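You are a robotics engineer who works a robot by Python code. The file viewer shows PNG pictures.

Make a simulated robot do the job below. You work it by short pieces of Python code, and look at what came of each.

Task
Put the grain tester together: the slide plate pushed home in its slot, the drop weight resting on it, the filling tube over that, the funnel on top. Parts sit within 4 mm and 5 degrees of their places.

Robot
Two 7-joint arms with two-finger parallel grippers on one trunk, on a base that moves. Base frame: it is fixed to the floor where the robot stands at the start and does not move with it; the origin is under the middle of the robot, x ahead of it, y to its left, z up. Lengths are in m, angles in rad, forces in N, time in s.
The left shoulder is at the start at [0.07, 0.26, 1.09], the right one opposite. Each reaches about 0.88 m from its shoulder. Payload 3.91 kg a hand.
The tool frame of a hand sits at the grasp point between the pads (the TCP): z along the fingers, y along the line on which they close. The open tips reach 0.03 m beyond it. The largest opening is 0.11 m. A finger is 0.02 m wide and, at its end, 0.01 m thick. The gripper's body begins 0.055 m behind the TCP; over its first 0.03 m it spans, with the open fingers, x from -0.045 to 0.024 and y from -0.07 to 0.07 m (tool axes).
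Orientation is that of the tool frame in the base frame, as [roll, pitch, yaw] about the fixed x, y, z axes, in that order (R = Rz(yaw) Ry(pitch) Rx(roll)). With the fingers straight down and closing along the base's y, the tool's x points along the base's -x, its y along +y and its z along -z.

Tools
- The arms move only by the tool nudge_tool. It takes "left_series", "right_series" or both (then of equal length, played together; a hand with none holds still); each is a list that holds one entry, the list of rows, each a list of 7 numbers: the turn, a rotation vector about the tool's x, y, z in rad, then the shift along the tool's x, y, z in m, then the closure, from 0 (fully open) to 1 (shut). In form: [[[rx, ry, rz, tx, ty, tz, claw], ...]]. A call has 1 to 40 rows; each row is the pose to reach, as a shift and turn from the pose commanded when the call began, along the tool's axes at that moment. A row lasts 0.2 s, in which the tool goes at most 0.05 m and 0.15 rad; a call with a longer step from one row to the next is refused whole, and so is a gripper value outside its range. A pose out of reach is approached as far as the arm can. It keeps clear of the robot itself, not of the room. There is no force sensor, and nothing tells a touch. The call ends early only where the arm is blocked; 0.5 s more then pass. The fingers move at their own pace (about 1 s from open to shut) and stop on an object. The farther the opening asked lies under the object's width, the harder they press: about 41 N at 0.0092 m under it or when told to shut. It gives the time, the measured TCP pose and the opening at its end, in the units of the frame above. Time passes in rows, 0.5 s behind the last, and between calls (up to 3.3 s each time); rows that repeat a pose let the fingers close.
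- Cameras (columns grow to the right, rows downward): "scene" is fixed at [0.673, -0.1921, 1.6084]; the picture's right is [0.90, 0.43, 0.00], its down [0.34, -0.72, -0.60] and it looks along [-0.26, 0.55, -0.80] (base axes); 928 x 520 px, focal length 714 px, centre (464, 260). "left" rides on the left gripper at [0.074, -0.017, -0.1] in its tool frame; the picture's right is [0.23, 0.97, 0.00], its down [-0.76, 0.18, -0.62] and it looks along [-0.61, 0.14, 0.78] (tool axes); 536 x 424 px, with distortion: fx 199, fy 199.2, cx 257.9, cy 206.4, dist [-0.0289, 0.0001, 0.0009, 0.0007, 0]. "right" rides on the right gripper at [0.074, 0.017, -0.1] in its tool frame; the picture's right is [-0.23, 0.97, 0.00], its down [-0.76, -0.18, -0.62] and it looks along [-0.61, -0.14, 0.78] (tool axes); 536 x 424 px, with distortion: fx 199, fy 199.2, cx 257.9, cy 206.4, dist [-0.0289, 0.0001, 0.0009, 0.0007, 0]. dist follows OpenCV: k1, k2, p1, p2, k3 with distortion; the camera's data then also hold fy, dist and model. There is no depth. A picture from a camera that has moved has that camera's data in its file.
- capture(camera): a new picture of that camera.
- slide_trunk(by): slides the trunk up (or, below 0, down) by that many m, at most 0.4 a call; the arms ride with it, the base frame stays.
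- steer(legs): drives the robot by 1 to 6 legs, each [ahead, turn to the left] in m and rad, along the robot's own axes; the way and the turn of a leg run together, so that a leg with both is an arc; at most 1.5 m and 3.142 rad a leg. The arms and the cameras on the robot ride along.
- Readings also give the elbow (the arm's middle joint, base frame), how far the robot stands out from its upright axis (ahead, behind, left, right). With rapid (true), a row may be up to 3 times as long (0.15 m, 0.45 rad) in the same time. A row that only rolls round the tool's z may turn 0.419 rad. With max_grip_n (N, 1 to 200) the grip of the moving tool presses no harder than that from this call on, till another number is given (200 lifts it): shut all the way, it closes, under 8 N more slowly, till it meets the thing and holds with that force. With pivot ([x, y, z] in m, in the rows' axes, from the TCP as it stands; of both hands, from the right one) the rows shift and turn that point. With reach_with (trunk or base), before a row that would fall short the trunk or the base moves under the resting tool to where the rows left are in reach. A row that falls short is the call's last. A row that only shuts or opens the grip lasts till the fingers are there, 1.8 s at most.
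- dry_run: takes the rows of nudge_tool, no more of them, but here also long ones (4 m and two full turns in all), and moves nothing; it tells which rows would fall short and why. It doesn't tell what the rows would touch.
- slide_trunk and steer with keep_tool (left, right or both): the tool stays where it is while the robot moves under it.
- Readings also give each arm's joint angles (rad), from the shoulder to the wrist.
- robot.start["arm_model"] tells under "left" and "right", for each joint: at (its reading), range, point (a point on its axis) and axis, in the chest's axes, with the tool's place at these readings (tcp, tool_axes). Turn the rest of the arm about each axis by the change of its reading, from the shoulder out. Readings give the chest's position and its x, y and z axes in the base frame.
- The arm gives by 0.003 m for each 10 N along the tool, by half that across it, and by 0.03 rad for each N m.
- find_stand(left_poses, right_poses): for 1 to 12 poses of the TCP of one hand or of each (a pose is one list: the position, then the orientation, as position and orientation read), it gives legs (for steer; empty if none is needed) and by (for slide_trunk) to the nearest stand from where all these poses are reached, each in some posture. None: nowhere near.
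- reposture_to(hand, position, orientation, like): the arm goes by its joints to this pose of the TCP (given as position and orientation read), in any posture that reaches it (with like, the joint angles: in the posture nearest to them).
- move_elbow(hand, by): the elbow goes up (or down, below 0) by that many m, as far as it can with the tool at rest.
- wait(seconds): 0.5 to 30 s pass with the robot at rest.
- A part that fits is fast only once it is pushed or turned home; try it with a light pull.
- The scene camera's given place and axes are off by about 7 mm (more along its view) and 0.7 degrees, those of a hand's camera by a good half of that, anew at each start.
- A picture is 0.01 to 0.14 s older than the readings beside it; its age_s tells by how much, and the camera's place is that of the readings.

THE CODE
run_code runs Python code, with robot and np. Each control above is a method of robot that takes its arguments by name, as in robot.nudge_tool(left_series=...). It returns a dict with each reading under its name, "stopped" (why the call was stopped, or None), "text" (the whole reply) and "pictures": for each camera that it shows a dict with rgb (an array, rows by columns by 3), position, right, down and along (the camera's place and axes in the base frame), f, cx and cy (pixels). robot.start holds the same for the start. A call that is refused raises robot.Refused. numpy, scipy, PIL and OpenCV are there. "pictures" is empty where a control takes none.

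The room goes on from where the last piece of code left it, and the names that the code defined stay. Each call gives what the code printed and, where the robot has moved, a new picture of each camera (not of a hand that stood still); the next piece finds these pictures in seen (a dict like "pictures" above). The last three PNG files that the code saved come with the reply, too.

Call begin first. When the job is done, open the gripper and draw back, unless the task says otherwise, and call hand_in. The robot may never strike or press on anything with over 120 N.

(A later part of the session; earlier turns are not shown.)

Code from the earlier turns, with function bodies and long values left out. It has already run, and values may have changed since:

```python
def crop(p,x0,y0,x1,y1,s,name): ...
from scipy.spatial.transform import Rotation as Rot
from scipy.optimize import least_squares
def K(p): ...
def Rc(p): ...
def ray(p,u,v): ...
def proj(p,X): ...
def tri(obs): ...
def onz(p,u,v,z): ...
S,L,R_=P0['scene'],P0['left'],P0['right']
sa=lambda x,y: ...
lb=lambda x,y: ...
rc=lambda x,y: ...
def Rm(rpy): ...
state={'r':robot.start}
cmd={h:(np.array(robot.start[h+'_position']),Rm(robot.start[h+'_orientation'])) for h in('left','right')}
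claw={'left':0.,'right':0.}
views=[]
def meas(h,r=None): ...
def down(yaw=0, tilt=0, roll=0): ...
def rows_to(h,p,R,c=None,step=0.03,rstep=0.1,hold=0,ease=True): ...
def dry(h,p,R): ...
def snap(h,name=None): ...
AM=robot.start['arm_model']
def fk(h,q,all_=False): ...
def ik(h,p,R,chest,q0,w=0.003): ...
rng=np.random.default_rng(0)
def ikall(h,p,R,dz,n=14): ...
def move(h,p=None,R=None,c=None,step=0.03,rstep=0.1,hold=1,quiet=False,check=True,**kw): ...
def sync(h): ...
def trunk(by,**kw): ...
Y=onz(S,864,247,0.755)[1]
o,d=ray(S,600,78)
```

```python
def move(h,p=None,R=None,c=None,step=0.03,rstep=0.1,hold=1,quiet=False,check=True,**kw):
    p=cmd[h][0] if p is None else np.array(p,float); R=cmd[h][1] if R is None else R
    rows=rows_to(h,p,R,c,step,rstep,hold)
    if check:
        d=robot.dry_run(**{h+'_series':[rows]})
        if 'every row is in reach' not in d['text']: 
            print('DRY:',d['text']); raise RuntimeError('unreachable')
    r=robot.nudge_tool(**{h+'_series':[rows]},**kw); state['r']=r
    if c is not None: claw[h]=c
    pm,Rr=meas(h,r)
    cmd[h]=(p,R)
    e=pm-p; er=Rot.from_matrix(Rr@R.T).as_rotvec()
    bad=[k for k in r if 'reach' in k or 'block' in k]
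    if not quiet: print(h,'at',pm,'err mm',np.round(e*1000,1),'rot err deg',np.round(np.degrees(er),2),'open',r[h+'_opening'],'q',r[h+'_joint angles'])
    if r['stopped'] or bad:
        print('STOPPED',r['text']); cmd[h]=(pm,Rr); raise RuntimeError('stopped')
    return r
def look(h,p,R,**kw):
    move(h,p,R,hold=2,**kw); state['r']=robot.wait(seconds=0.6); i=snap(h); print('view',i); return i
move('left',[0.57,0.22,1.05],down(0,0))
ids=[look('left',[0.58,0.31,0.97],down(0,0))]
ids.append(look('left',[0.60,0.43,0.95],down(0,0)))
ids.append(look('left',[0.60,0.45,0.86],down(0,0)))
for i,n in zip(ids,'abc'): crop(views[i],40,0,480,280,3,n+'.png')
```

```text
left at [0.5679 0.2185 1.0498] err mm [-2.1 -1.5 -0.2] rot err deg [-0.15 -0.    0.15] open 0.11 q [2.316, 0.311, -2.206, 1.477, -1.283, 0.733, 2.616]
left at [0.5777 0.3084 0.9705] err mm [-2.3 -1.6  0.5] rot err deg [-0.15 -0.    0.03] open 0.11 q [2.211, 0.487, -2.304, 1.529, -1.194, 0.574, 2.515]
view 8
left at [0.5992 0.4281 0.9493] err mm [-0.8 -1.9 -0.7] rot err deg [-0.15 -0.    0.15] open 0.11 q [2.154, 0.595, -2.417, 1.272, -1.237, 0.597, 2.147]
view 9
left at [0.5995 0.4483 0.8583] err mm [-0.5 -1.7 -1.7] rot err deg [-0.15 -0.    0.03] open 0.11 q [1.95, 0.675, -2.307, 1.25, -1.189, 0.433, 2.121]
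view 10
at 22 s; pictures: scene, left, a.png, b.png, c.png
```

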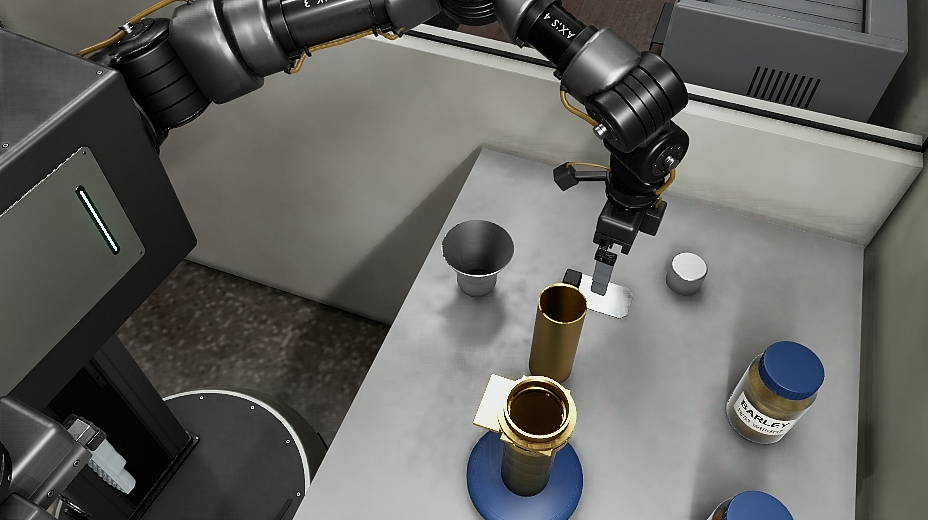

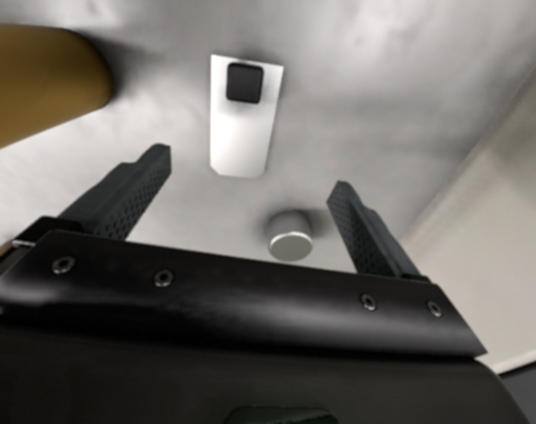

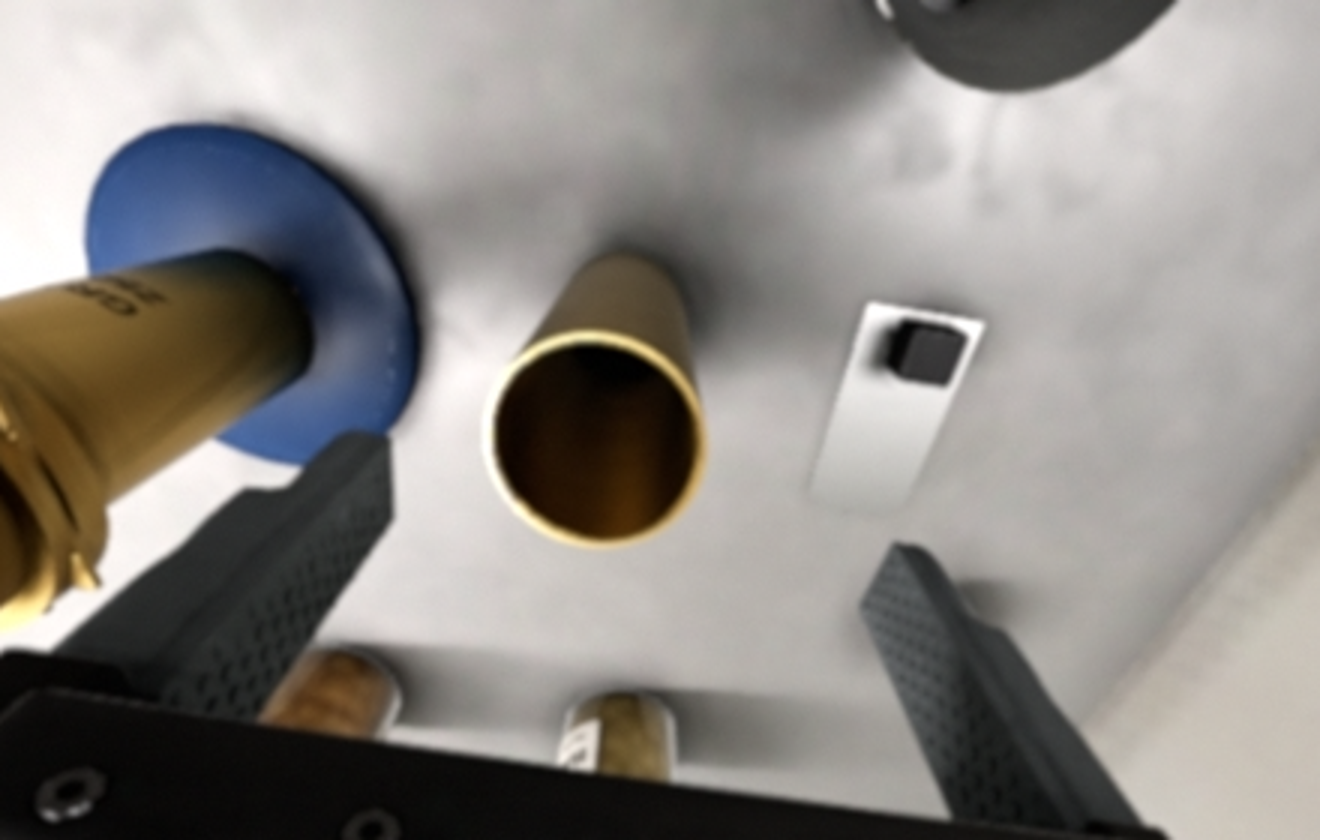

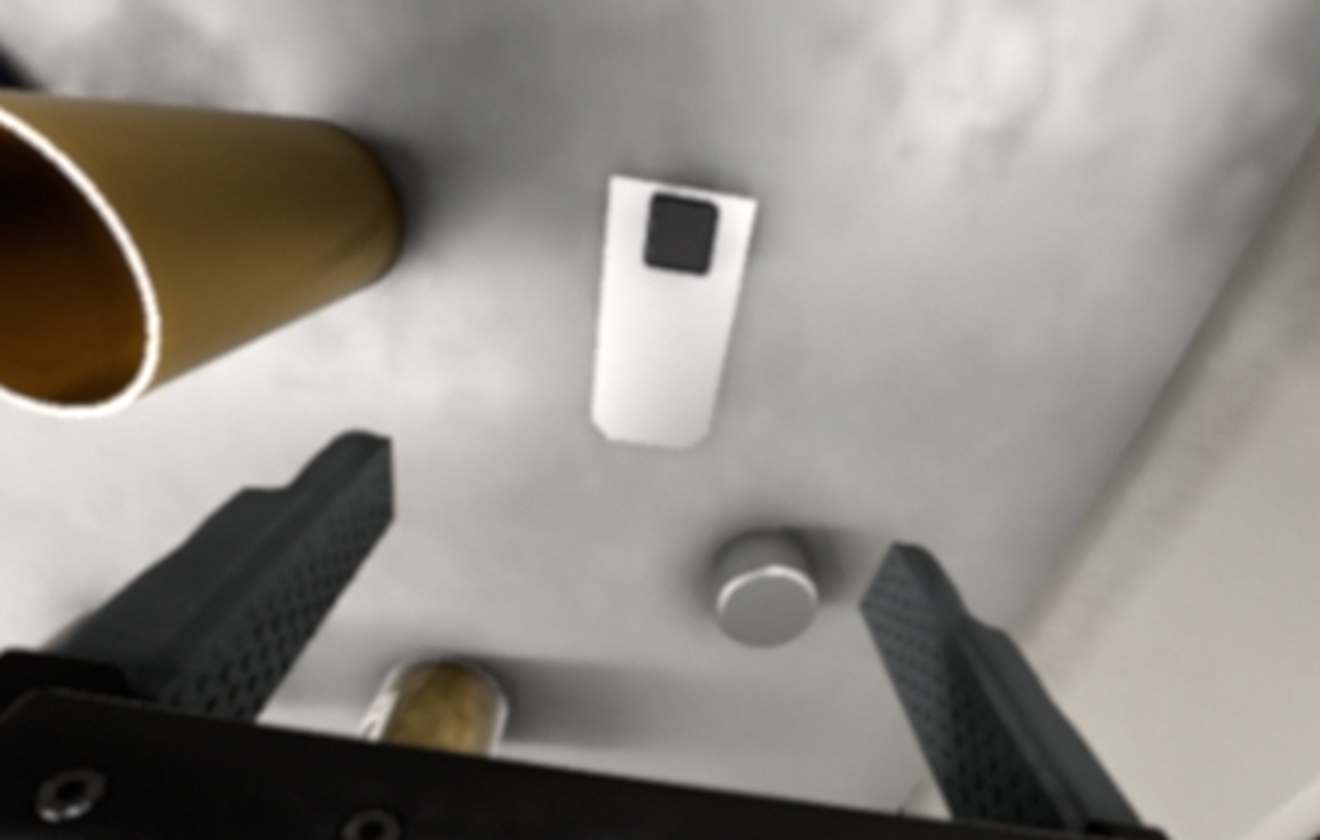

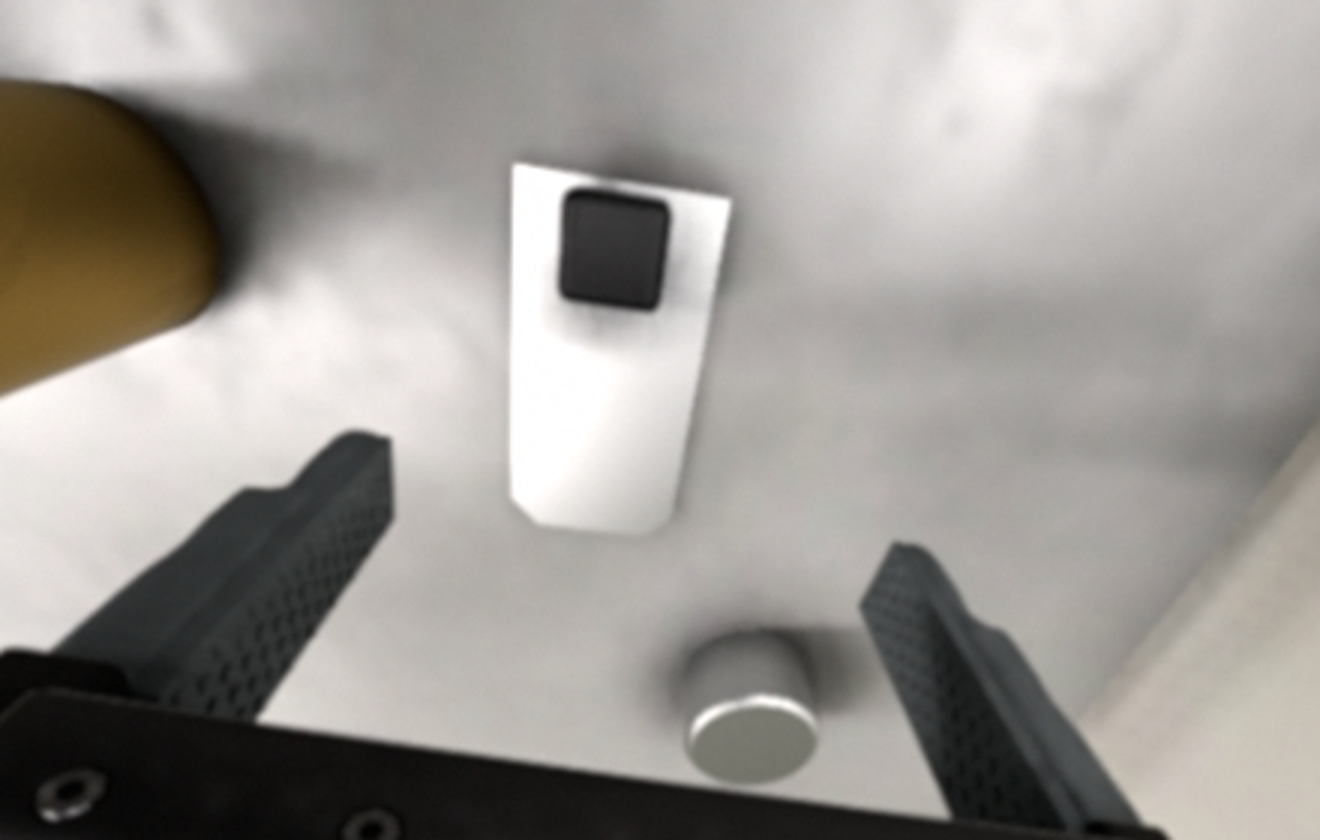

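```python
ids=[look('left',[0.66,0.47,0.88],down(0,15))]
ids.append(look('left',[0.60,0.43,0.90],down(-90,0)))
ids.append(look('left',[0.56,0.44,0.88],down(-180,0)))
for i,n in zip(ids,'abc'): crop(views[i],40,0,480,280,3,n+'.png')
```

```text
left at [0.6599 0.4692 0.8786] err mm [-0.1 -0.8 -1.4] rot err deg [-0.03 -0.13 -0.04] open 0.11 q [1.909, 0.738, -2.157, 1.173, -1.089, 0.251, 2.051]
view 11
left at [0.6007 0.4277 0.8992] err mm [ 0.7 -2.3 -0.8] rot err deg [-0.23 -0.09 -0.22] open 0.11 q [2.042, 0.641, -2.335, 1.297, -1.213, 0.483, 0.597]
view 12
left at [0.5602 0.4396 0.8793] err mm [ 0.2 -0.4 -0.7] rot err deg [ 0.09  0.06 -0.  ] open 0.11 q [2.059, 0.763, -2.311, 1.492, -1.211, 0.377, -0.904]
view 13
at 35 s; pictures: scene, left, a.png, b.png, c.png
```

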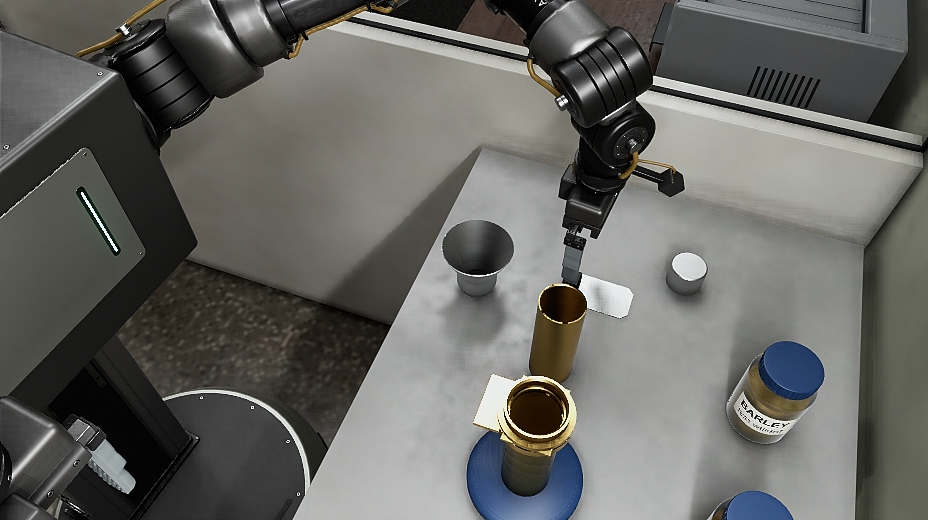

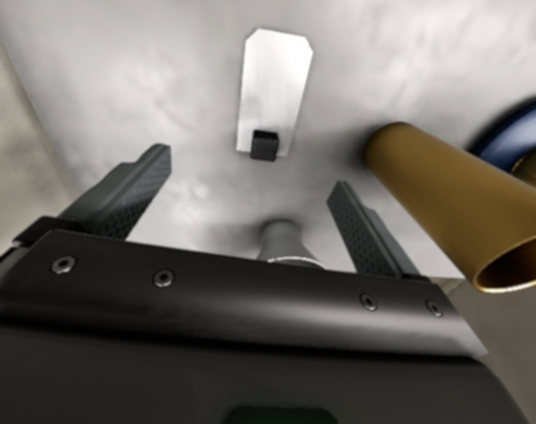

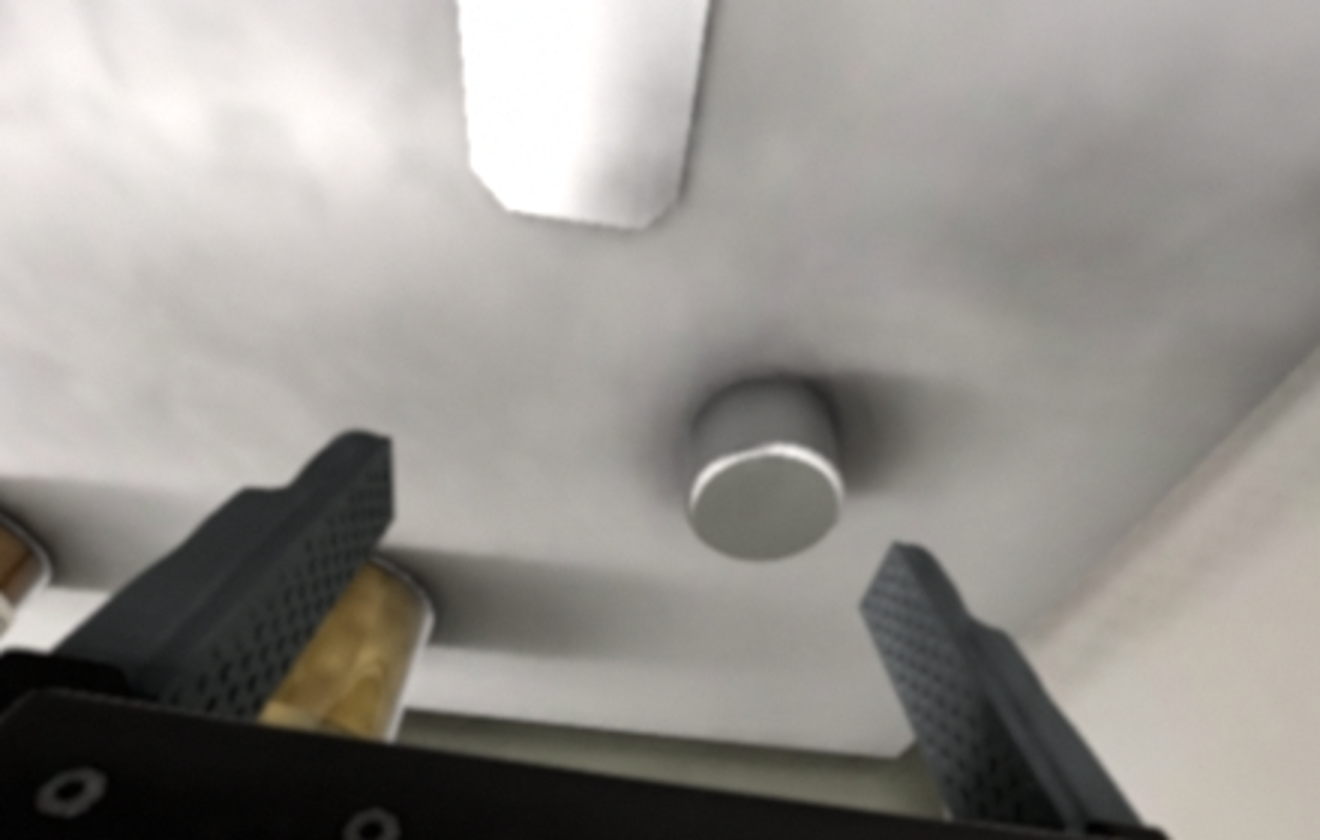

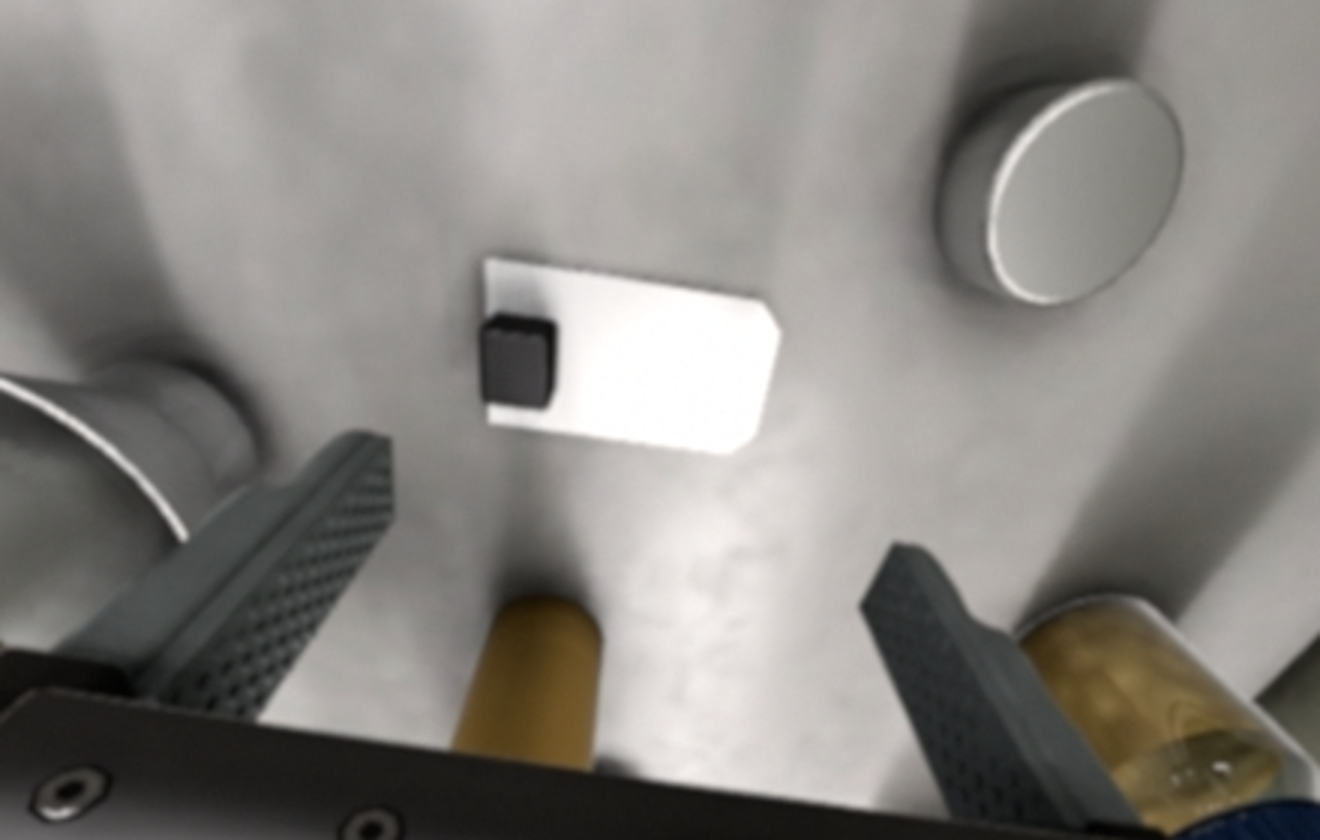

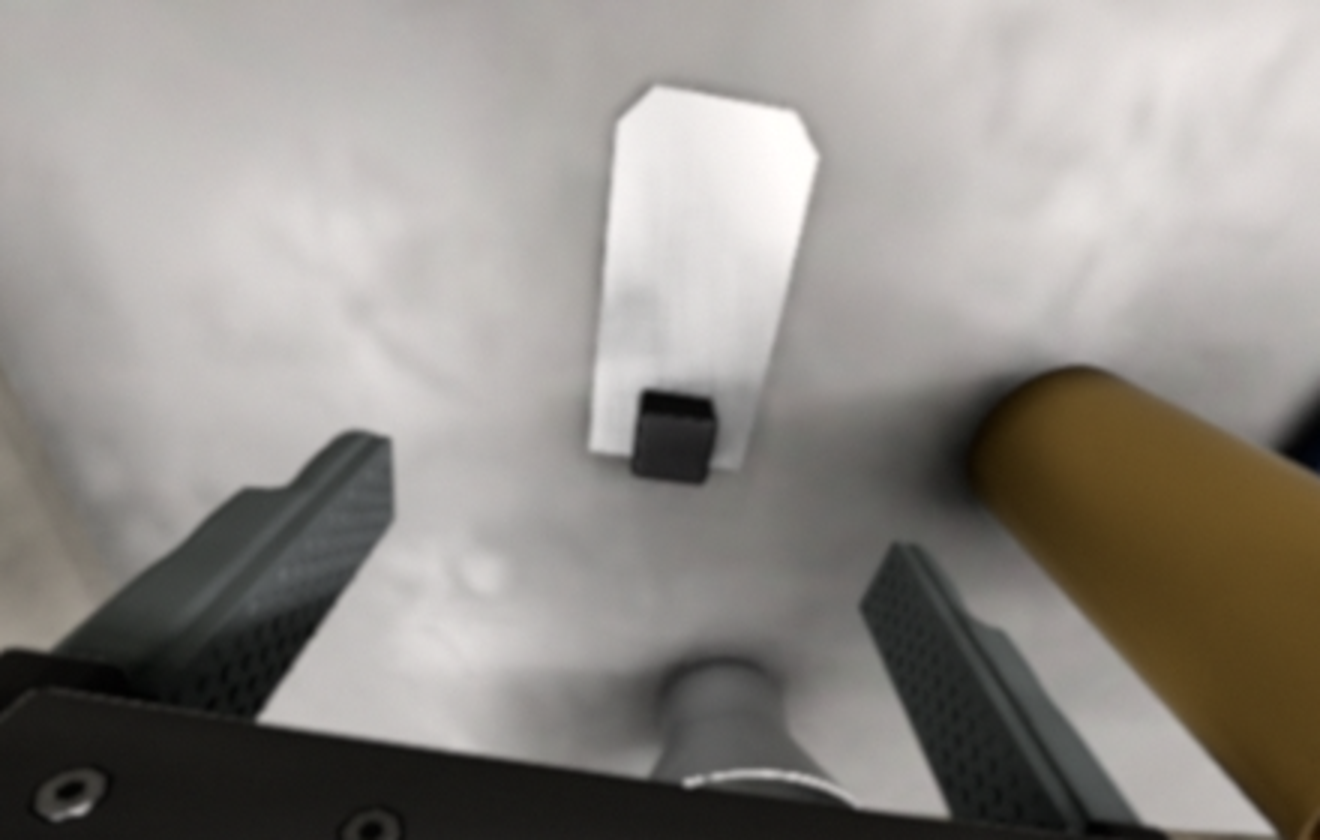

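```python
ids=[look('left',[0.46,0.39,0.96],down(-180,0))]
move('left',[0.53,0.35,1.0],down(-180,0))
ids.append(look('left',[0.56,0.27,1.0],down(-180,0)))
move('left',[0.56,0.22,1.04],down(-180,0))
ids.append(look('left',[0.57,0.11,1.03],down(-180,0)))
for i,n in zip(ids,'abc'): crop(views[i],40,0,480,280,3,n+'.png')
```

```text
left at [0.4597 0.3903 0.9589] err mm [-0.3  0.3 -1.1] rot err deg [ 0.03  0.   -0.  ] open 0.11 q [2.351, 0.874, -2.257, 1.991, -1.335, 0.41, -0.572]
view 14
left at [0.5294 0.3485 0.999 ] err mm [-0.6 -1.5 -1. ] rot err deg [ 0.09  0.11 -0.  ] open 0.11 q [2.307, 0.651, -2.239, 1.7, -1.328, 0.539, -0.651]
left at [0.558  0.2683 1.0009] err mm [-2.  -1.7  0.9] rot err deg [0.02 0.17 0.06] open 0.11 q [2.229, 0.469, -2.154, 1.592, -1.311, 0.574, -0.546]
view 15
left at [0.5595 0.2193 1.0396] err mm [-0.5 -0.7 -0.4] rot err deg [0.03 0.11 0.11] open 0.11 q [2.302, 0.339, -2.176, 1.536, -1.283, 0.693, -0.485]
left at [0.568  0.1084 1.0305] err mm [-2.  -1.6  0.5] rot err deg [0.03 0.11 0.11] open 0.11 q [2.225, 0.108, -2.087, 1.386, -1.279, 0.719, -0.361]
view 16
at 46 s; pictures: scene, left, a.png, b.png, c.png
```

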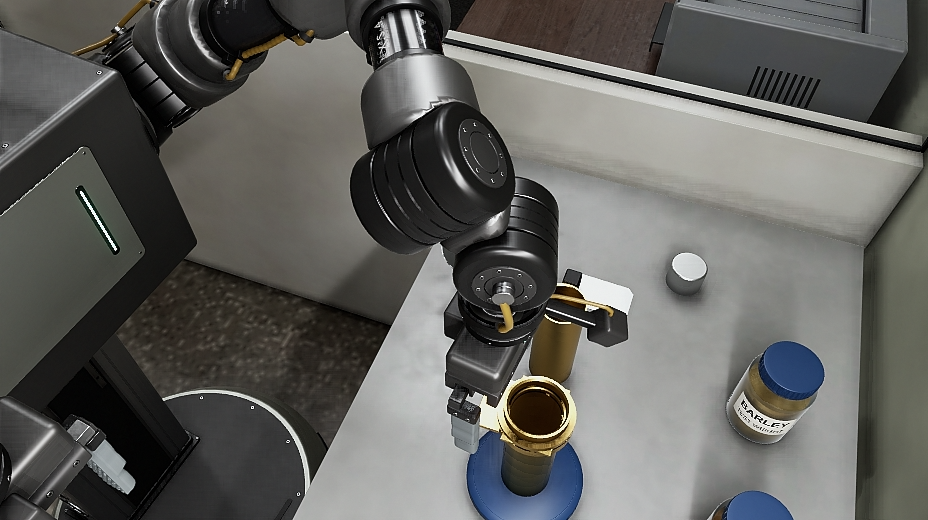

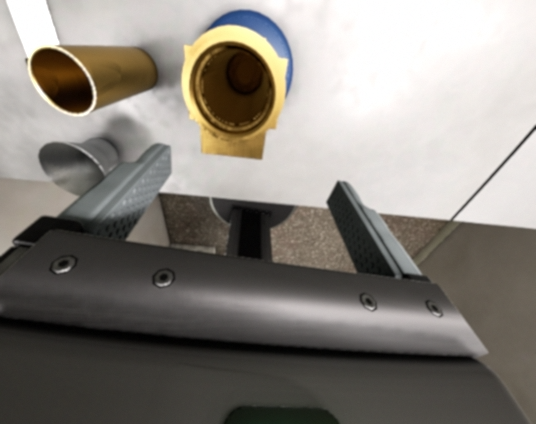

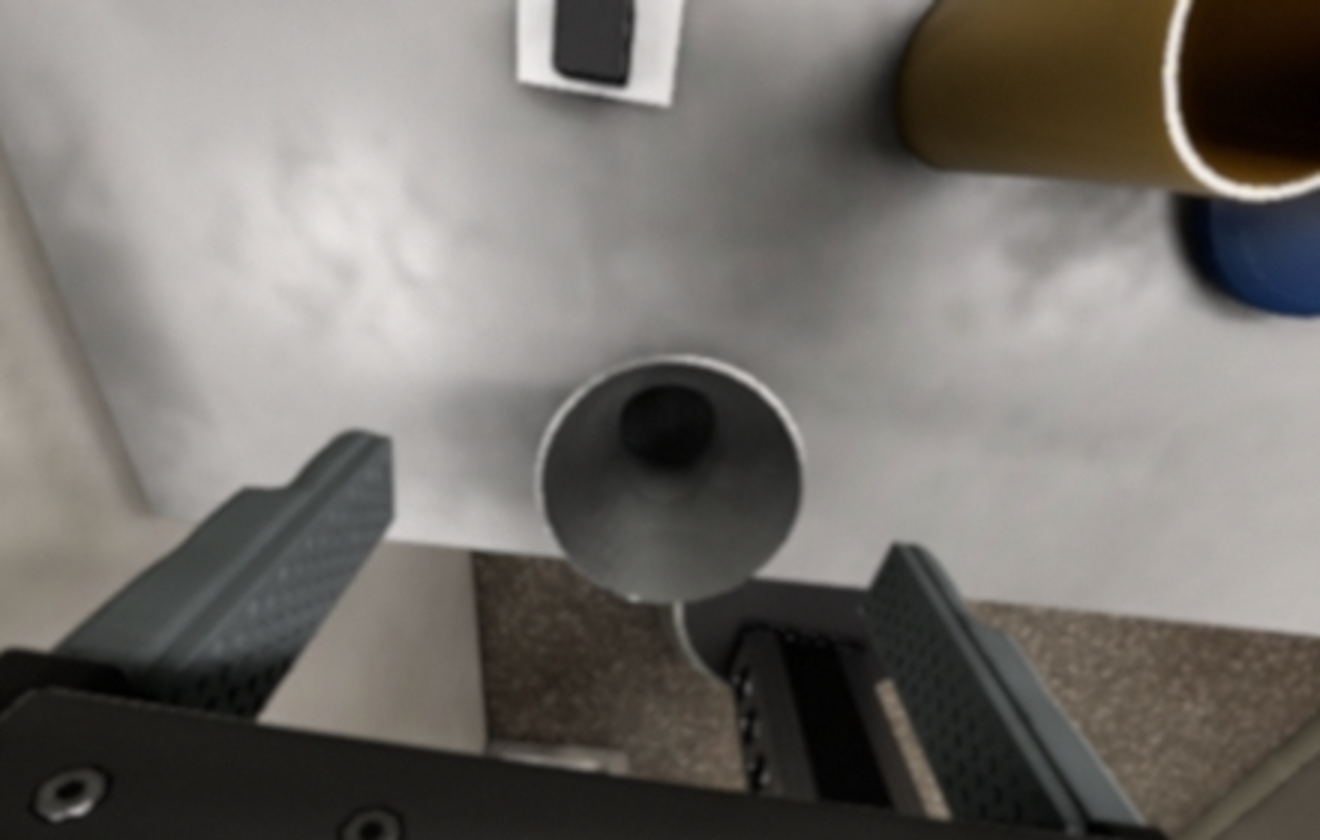

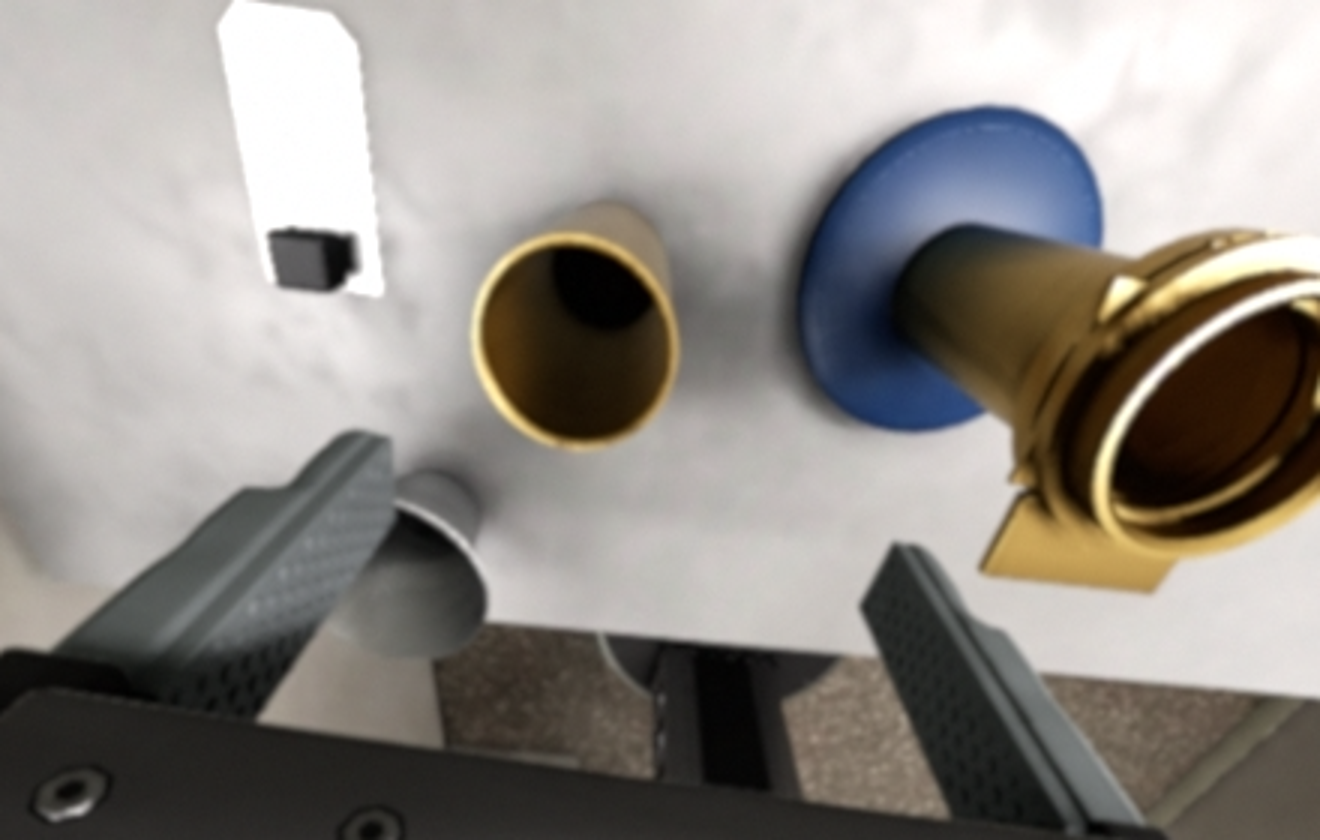

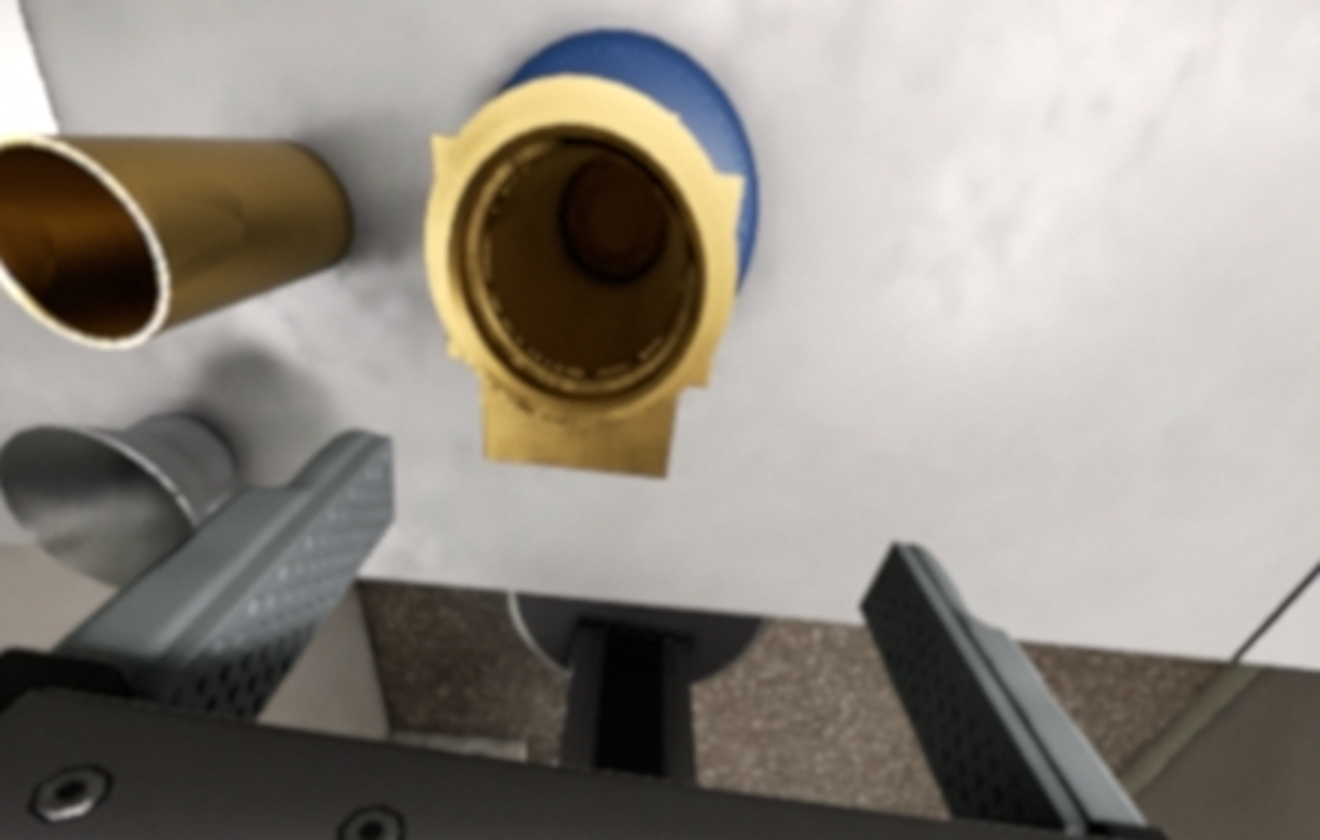

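```python
def cp(x0,y0,s,d): return {k:(x0+x/s-0.5,y0+y/s-0.5) for k,(x,y) in d.items()}
OBS={10:cp(40,0,3,dict(A=(514,163),B=(731,199),C=(511,497),D=(536,522),E=(648,534),F=(673,514))),
9:cp(40,0,3,dict(A=(612,176),B=(757,199),C=(592,420),D=(608,440),E=(688,449),F=(708,434))),
11:cp(40,0,3,dict(C=(471,168),D=(506,209),E=(645,229),F=(682,199))),
12:cp(40,0,3,dict(B=(486,258),A=(489,422),F=(762,300),E=(781,332),D=(755,436),C=(731,455))),
13:cp(40,0,3,dict(F=(617,122),E=(656,85),D=(796,111),C=(819,156),B=(589,451),A=(741,469))),
14:cp(40,0,3,dict(B=(518,81),A=(670,106))),
15:cp(40,0,3,dict(F=(218,29),D=(332,12),C=(358,46),A=(383,296),H=(980,572),G=(1154,592))),
8:cp(40,0,3,dict(A=(869,302),B=(985,322))),
5:cp(80,0,3,dict(G=(411,346),H=(589,365),A=(934,376),B=(1017,388))),
6:cp(80,0,3,dict(G=(432,128),H=(661,161))),
7:cp(80,0,3,dict(G=(439,176),H=(692,211))),
16:cp(40,0,3,dict(H=(485,460),G=(667,477))),
1:cp(40,0,3,dict(G=(50,316),H=(277,337),A=(905,360),B=(1002,374))),
0:cp(420,200,3,dict(H=(218,522),G=(161,671),F=(628,265),E=(641,287),D=(622,347),C=(600,355)))}
CAL={'left':np.zeros(6),'right':np.zeros(6),'scene':np.zeros(6)}
def corr(p,cal=None):
    c=(cal or CAL)[p['cam']];R=Rc(p);U,_,Vt=np.linalg.svd(R);R=U@Vt
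    R2=R@Rot.from_rotvec(c[:3]).as_matrix();q=dict(p)
    q['position']=np.array(p['position'])+R@c[3:];q['right'],q['down'],q['along']=R2.T
    return q
names=list('ABCDEFGH')
X0=np.array([tri([(views[i],*o[n]) for i,o in OBS.items() if n in o and i>0])[0] for n in names])
def res(x):
    cal={'left':x[:6],'scene':x[6:12]};X=x[12:].reshape(-1,3);out=[]
    for i,o in OBS.items():
        q=corr(views[i],cal)
        out.append((proj(q,[X[names.index(n)] for n in o])-np.array(list(o.values()))).ravel()/0.5)
    out+= [x[:3]/0.007,x[3:6]/0.004,x[6:9]/0.012,x[9:12]/0.008]
    return np.concatenate(out)
s=least_squares(res,np.r_[np.zeros(12),X0.ravel()])
print('cal',np.degrees(s.x[:3]),s.x[3:6]*1000,np.degrees(s.x[6:9]),s.x[9:12]*1000);print(np.sqrt(np.mean(s.fun[:-12]**2))*.5)
sd=np.sqrt(np.diag(np.linalg.inv(s.jac.T@s.jac)));print(np.degrees(sd[:3]),sd[3:6]*1000)
X=s.x[12:].reshape(-1,3)
for n,x,e in zip(names,X,sd[12:].reshape(-1,3)):print(n,x,e*1000)
CAL['left']=s.x[:6];CAL['scene']=s.x[6:12]
k=0
for i,o in OBS.items(): print(i,np.round(s.fun[k:k+2*len(o)]*.5,1));k+=2*len(o)
```

```text
cal [0.3497 0.0085 0.3463] [ 1.3266  2.8878 10.6129] [ 0.6016  0.0097 -1.0626] [ 3.9174 -2.4008  2.2134]
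0.5894847545729361
[0.0729 0.0585 0.0605] [0.2846 0.504  0.409 ]
A [0.543  0.4001 0.7661] [0.1751 0.1984 0.8644]
B [0.538  0.4555 0.7668] [0.1872 0.2226 0.9587]
C [0.6363 0.4077 0.7664] [0.2361 0.2216 0.8924]
D [0.6441 0.4172 0.7663] [0.2495 0.2149 0.9001]
E [0.6409 0.4553 0.7648] [0.2929 0.2145 1.0815]
F [0.6308 0.4634 0.766 ] [0.2423 0.2129 0.9727]
G [0.5527 0.0991 0.9383] [0.1865 0.2117 0.5844]
H [0.5459 0.1584 0.938 ] [0.1719 0.1806 0.5976]
10 [ 0.4 -0.1  0.6 -0.5  0.8  0.4  0.9  0.4 -0.5  0.   0.7  0.6]
9 [-0.3  0.9 -0.5  1.2 -0.4  0.3 -0.1  0.3 -0.4  0.5  0.2  0.4]
11 [-0.8 -0.3 -0.8 -0.2 -1.4 -0.1 -1.5 -0.2]
12 [-0.1 -0.7  0.7 -0.4  0.2 -0.9  0.3 -1.3  0.6 -0.7 -0.3 -0.8]
13 [-0.4  0.6 -0.8  0.2  0.2  0.3  0.   0.4  0.1  0.6  0.1  0.7]
14 [0.7 0.1 0.6 0.3]
15 [ 0.5 -0.6  0.4  0.3  0.1 -0.6  0.5 -0.6 -0.  -0.1 -1.1 -0.9]
8 [-0.6 -0.6 -0.5 -0.5]
5 [ 0.9 -1.3  0.4 -1.   1.4 -0.2  0.1  0.4]
6 [-0.8  0.9 -0.3  0.5]
7 [0.8 0.2 1.  0.6]
16 [ 0.8 -0.1  0.6  0.3]
1 [-1.4  0.2 -0.4 -0.1  0.3  0.2 -0.2  0.7]
0 [-0.2  0.2  0.2 -0.2 -0.4  0.1 -0.  -0.2  0.3 -0.1  0.2  0.1]
at 46 s; pictures: none, as the robot has not moved
```

```python
p=views[16]
tips=np.array([[0.01,-0.055,0.03],[-0.01,-0.055,0.03],[0.01,0.055,0.03],[-0.01,0.055,0.03]])
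W=p['tp']+tips@p['tR'].T
print((proj(p,W)+0.5-[40,0])*3); print((proj(corr(p),W)+0.5-[40,0])*3)
for i in (1,5,7,12,16):
    p=views[i];print(i,p['tR'].T@(p['position']-p['tp']),p['tR'].T@p['along'],p['age_s'])
vid=[i for i in OBS if i>0]
def pert(p,d):
    q=dict(p);R=Rot.from_rotvec(d[:3]).as_matrix()
    q['position']=p['tp']+R@(p['position']-p['tp'])+d[3:]
    for k in('right','down','along'):q[k]=R@p[k]
    return q
for fs in(1e-6,0.02):
  def res(x):
    cal={'left':x[:6],'scene':x[6:12]};X=x[12:36].reshape(-1,3);D=x[37:].reshape(-1,6);out=[]
    for i,o in OBS.items():
        q=corr(views[i],cal)
        if i>0:
            q=pert(q,D[vid.index(i)]);q['f']=q['f']*(1+x[36]);q['fy']=q['fy']*(1+x[36])
        out.append((proj(q,[X[names.index(n)] for n in o])-np.array(list(o.values()))).ravel()/0.35)
    out+= [x[:3]/0.007,x[3:6]/0.004,x[6:9]/0.012,x[9:12]/0.008,[x[36]/fs],(D[:,:3]/0.0015).ravel(),(D[:,3:]/0.0006).ravel()]
    return np.concatenate(out)
  s=least_squares(res,np.r_[np.zeros(12),X0.ravel(),0,np.zeros(6*len(vid))],x_scale=0.001)
  print('cal',np.degrees(s.x[:3]),s.x[3:6]*1000,np.degrees(s.x[6:9]),s.x[9:12]*1000,'f',s.x[36],'cost',s.cost)
  sd=np.sqrt(np.diag(np.linalg.inv(s.jac.T@s.jac)));print(np.degrees(sd[:3]),sd[3:6]*1000,sd[36])
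  print(s.x[12:36].reshape(-1,3)); print(np.round(s.x[37:].reshape(-1,6)*1000,1))
```

```text
[[432.1894 456.8895]
 [432.0288 531.5142]
 [876.6033 549.0267]
 [844.0224 609.9638]]
[[406.6203 435.0126]
 [408.8177 517.3904]
 [886.7471 533.7183]
 [851.666  600.3748]]
1 [ 0.0736 -0.0179 -0.0997] [-0.6057  0.1396  0.7833] 0.021
5 [ 0.0724 -0.0161 -0.0982] [-0.6071  0.1405  0.7821] 0.042
7 [ 0.0733 -0.0184 -0.0998] [-0.6085  0.1408  0.7809] 0.013
12 [ 0.0734 -0.019  -0.0998] [-0.6069  0.1437  0.7817] 0.04
16 [ 0.075  -0.018  -0.0993] [-0.6065  0.1418  0.7823] 0.029
cal [ 0.3678 -0.0316  0.3869] [ 1.5049  2.9652 10.5115] [ 0.4751  0.0566 -1.1474] [ 3.3286 -3.8423  4.027 ] f 2.8050447914270067e-10 cost 51.34950061243958
[0.1266 0.0993 0.0915] [0.4522 1.059  1.089 ] 9.999999861457554e-07
[[0.5429 0.4003 0.7654]
 [0.5379 0.4559 0.7662]
 [0.6364 0.4076 0.7659]
 [0.6443 0.4171 0.7657]
 [0.641  0.4554 0.7643]
 [0.631  0.4635 0.765 ]
 [0.5528 0.0992 0.9385]
 [0.5461 0.1585 0.9381]]
[[ 0.3  0.  -0.  -0.2  0.5  0.3]
 [-0.1 -0.6 -0.4  0.6 -0.1 -0.2]
 [-0.5 -0.2  0.   0.2 -0.9 -0.3]
 [ 0.7  0.1  0.7 -0.   0.8 -0.3]
 [ 0.1  0.   0.5 -0.3  0.3  0.6]
 [-0.3  0.3 -0.1 -0.3 -0.2 -0. ]
 [-0.  -0.3 -0.6  0.1 -0.2 -1.1]
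 [-0.9  0.5  0.4 -0.4 -0.6 -0.2]
 [ 1.2  0.5 -0.6 -0.7  0.4 -0.1]
 [-0.2 -0.3  0.5  0.6 -0.2  0.3]
 [ 0.4 -0.1 -0.3  0.2  0.6  0.3]
 [-0.4 -0.  -0.2  0.  -0.4 -0.1]
 [-0.6 -0.1 -0.1  0.2  0.   0.8]]
cal [0.5284 0.049  0.3973] [1.2214 3.156  9.3843] [ 0.4405  0.0582 -1.1478] [ 3.2319 -4.081   3.9073] f 0.009427053332907165 cost 50.034045151376134
[0.1608 0.1109 0.0917] [0.4869 1.0683 1.2935] 0.00581239382552111
[[0.5429 0.4001 0.7647]
 [0.5379 0.4558 0.7654]
 [0.6364 0.4075 0.7654]
 [0.6444 0.4171 0.7651]
 [0.6411 0.4554 0.7636]
 [0.6311 0.4635 0.7644]
 [0.5528 0.0992 0.9379]
 [0.546  0.1585 0.9375]]
[[ 0.2 -0.1 -0.1 -0.1  0.4  0.3]
 [-0.2 -0.7 -0.3  0.7 -0.2 -0.1]
 [-0.4 -0.2  0.   0.2 -0.8 -0.3]
 [ 0.7  0.1  0.7 -0.   0.9 -0.2]
 [ 0.1  0.1  0.5 -0.4  0.2  0.5]
 [-0.4  0.4 -0.1 -0.3 -0.3 -0. ]
 [ 0.2 -0.4 -0.8  0.1 -0.  -0.9]
 [-1.   0.5  0.5 -0.4 -0.7 -0.3]
 [ 1.5  0.7 -0.4 -0.8  0.3 -0. ]
 [-0.1 -0.4  0.5  0.8 -0.2  0.2]
 [ 0.5 -0.1 -0.3  0.2  0.6  0.2]
 [-0.3 -0.  -0.2  0.  -0.4 -0. ]
 [-0.6 -0.  -0.1  0.1  0.1  0.7]]
at 46 s; pictures: none, as the robot has not moved
```

```python
def flip(yaw=0,tilt=0,roll=0): return down(yaw,tilt,roll)@np.diag([-1,-1,1.])
for yaw,p in[(80,[0.54,0.02,0.88]),(60,[0.51,0.04,0.88]),(20,[0.48,0.09,0.88])]:
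    print(yaw)
    for q,m in ikall('right',p,flip(yaw,90),0,10)[:4]: print(' ',np.round(q,2),round(m,2),np.round(np.array(fk('right',q,True)[2][3:6])+[0,0,1.088],2).tolist())
```

```text
80
  [ 1.06  0.57 -1.48  1.74  0.01  0.25 -2.03] 0.77 [[0.36, -0.44, 0.93], [0.48, -0.24, 0.89], [0.51, -0.17, 0.88]]
  [ 0.78  0.48 -0.96  1.73 -0.46  0.21 -2.23] 0.77 [[0.33, -0.41, 0.85], [0.48, -0.24, 0.89], [0.51, -0.17, 0.88]]
  [ 1.25  0.56 -1.81  1.74  0.28  0.23 -1.92] 0.76 [[0.39, -0.44, 0.97], [0.48, -0.24, 0.89], [0.51, -0.17, 0.88]]
60
  [ 0.97  0.53 -1.57  2.01  0.3  -0.33 -2.21] 0.51 [[0.35, -0.43, 0.89], [0.4, -0.2, 0.86], [0.42, -0.12, 0.88]]
  [ 0.52  0.38 -0.85  2.01 -0.29 -0.33 -2.4 ] 0.51 [[0.27, -0.38, 0.79], [0.39, -0.2, 0.86], [0.42, -0.12, 0.88]]
20
  [ 1.49 -0.12 -2.08  2.01 -0.58 -1.9  -0.54] 0.11 [[0.44, -0.19, 1.04], [0.34, -0.0, 0.94], [0.3, 0.02, 0.88]]
at 46 s; pictures: none, as the robot has not moved
```

```python
pt=np.array([0.48,-0.14,1.0]);Rt=flip(70,90)
q1,e,m=ik('right',pt,Rt,np.array([0,0,1.088]),np.array([1.25,0.56,-1.81,1.74,0.28,0.23,-1.92]));print(q1,e,m)
q0=np.array(state['r']['right_joint angles'])
for a in np.linspace(0,1,7):
    P,R,pts=fk('right',q0+a*(q1-q0),True);print(np.round(P+[0,0,1.088],2),np.round(pts[3]+[0,0,1.088],2),np.round(pts[4]+[0,0,1.088],2))
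```

```text
[ 1.1476  1.1013 -1.3565  2.2395 -0.0125  0.1026 -1.8221] 0.00017572938690947645 0.2737677945010164
[ 0.38 -0.19  1.13] [ 0.16 -0.35  1.45] [ 0.31 -0.2   1.36]
[ 0.38 -0.13  1.07] [ 0.25 -0.4   1.39] [ 0.36 -0.21  1.31]
[ 0.38 -0.08  1.04] [ 0.32 -0.44  1.31] [ 0.4  -0.23  1.25]
[ 0.38 -0.05  1.03] [ 0.35 -0.48  1.22] [ 0.42 -0.26  1.18]
[ 0.41 -0.05  1.03] [ 0.34 -0.52  1.13] [ 0.42 -0.3   1.12]
[ 0.44 -0.08  1.03] [ 0.31 -0.55  1.06] [ 0.41 -0.34  1.05]
[ 0.48 -0.14  1.  ] [ 0.25 -0.58  1.01] [ 0.38 -0.39  1.  ]
at 46 s; pictures: none, as the robot has not moved
```

```python
def repost(h,p,R,like):
    r=robot.reposture_to(hand=h,position=list(map(float,p)),orientation=list(map(float,Rot.from_matrix(R).as_euler('xyz'))),like=list(map(float,like)))
    state['r']=r;cmd[h]=(np.array(p,float),R);print(r['stopped'],r[h+'_position'],r[h+'_orientation'],r[h+'_joint angles'])
repost('right',pt,Rt,q1)
ids=[look('right',[0.54,-0.02,0.96],flip(80,90))]
ids.append(look('right',[0.54,0.02,0.88],flip(80,90)))
for i,n in zip(ids,'abc'): crop(views[i],40,0,480,280,3,n+'.png')
```

```text
solution.py:74: UserWarning: Gimbal lock detected. Setting third angle to zero since it is not possible to uniquely determine all angles.
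None [0.4809, -0.1413, 1.0015] [-2.576, -1.569, 0.658] [1.136, 1.101, -1.335, 2.238, -0.026, 0.11, -1.819]
right at [ 0.5402 -0.0195  0.9595] err mm [ 0.2  0.5 -0.5] rot err deg [ 0.27  0.02 -0.32] open 0.1101 q [1.152, 0.696, -1.368, 1.885, -0.101, 0.22, -1.902]
view 17
right at [0.5394 0.0207 0.8796] err mm [-0.6  0.7 -0.4] rot err deg [ 0.33  0.   -0.38] open 0.1101 q [1.026, 0.571, -1.422, 1.751, -0.04, 0.237, -2.056]
view 18
at 55 s; pictures: scene, right, a.png, b.png
```

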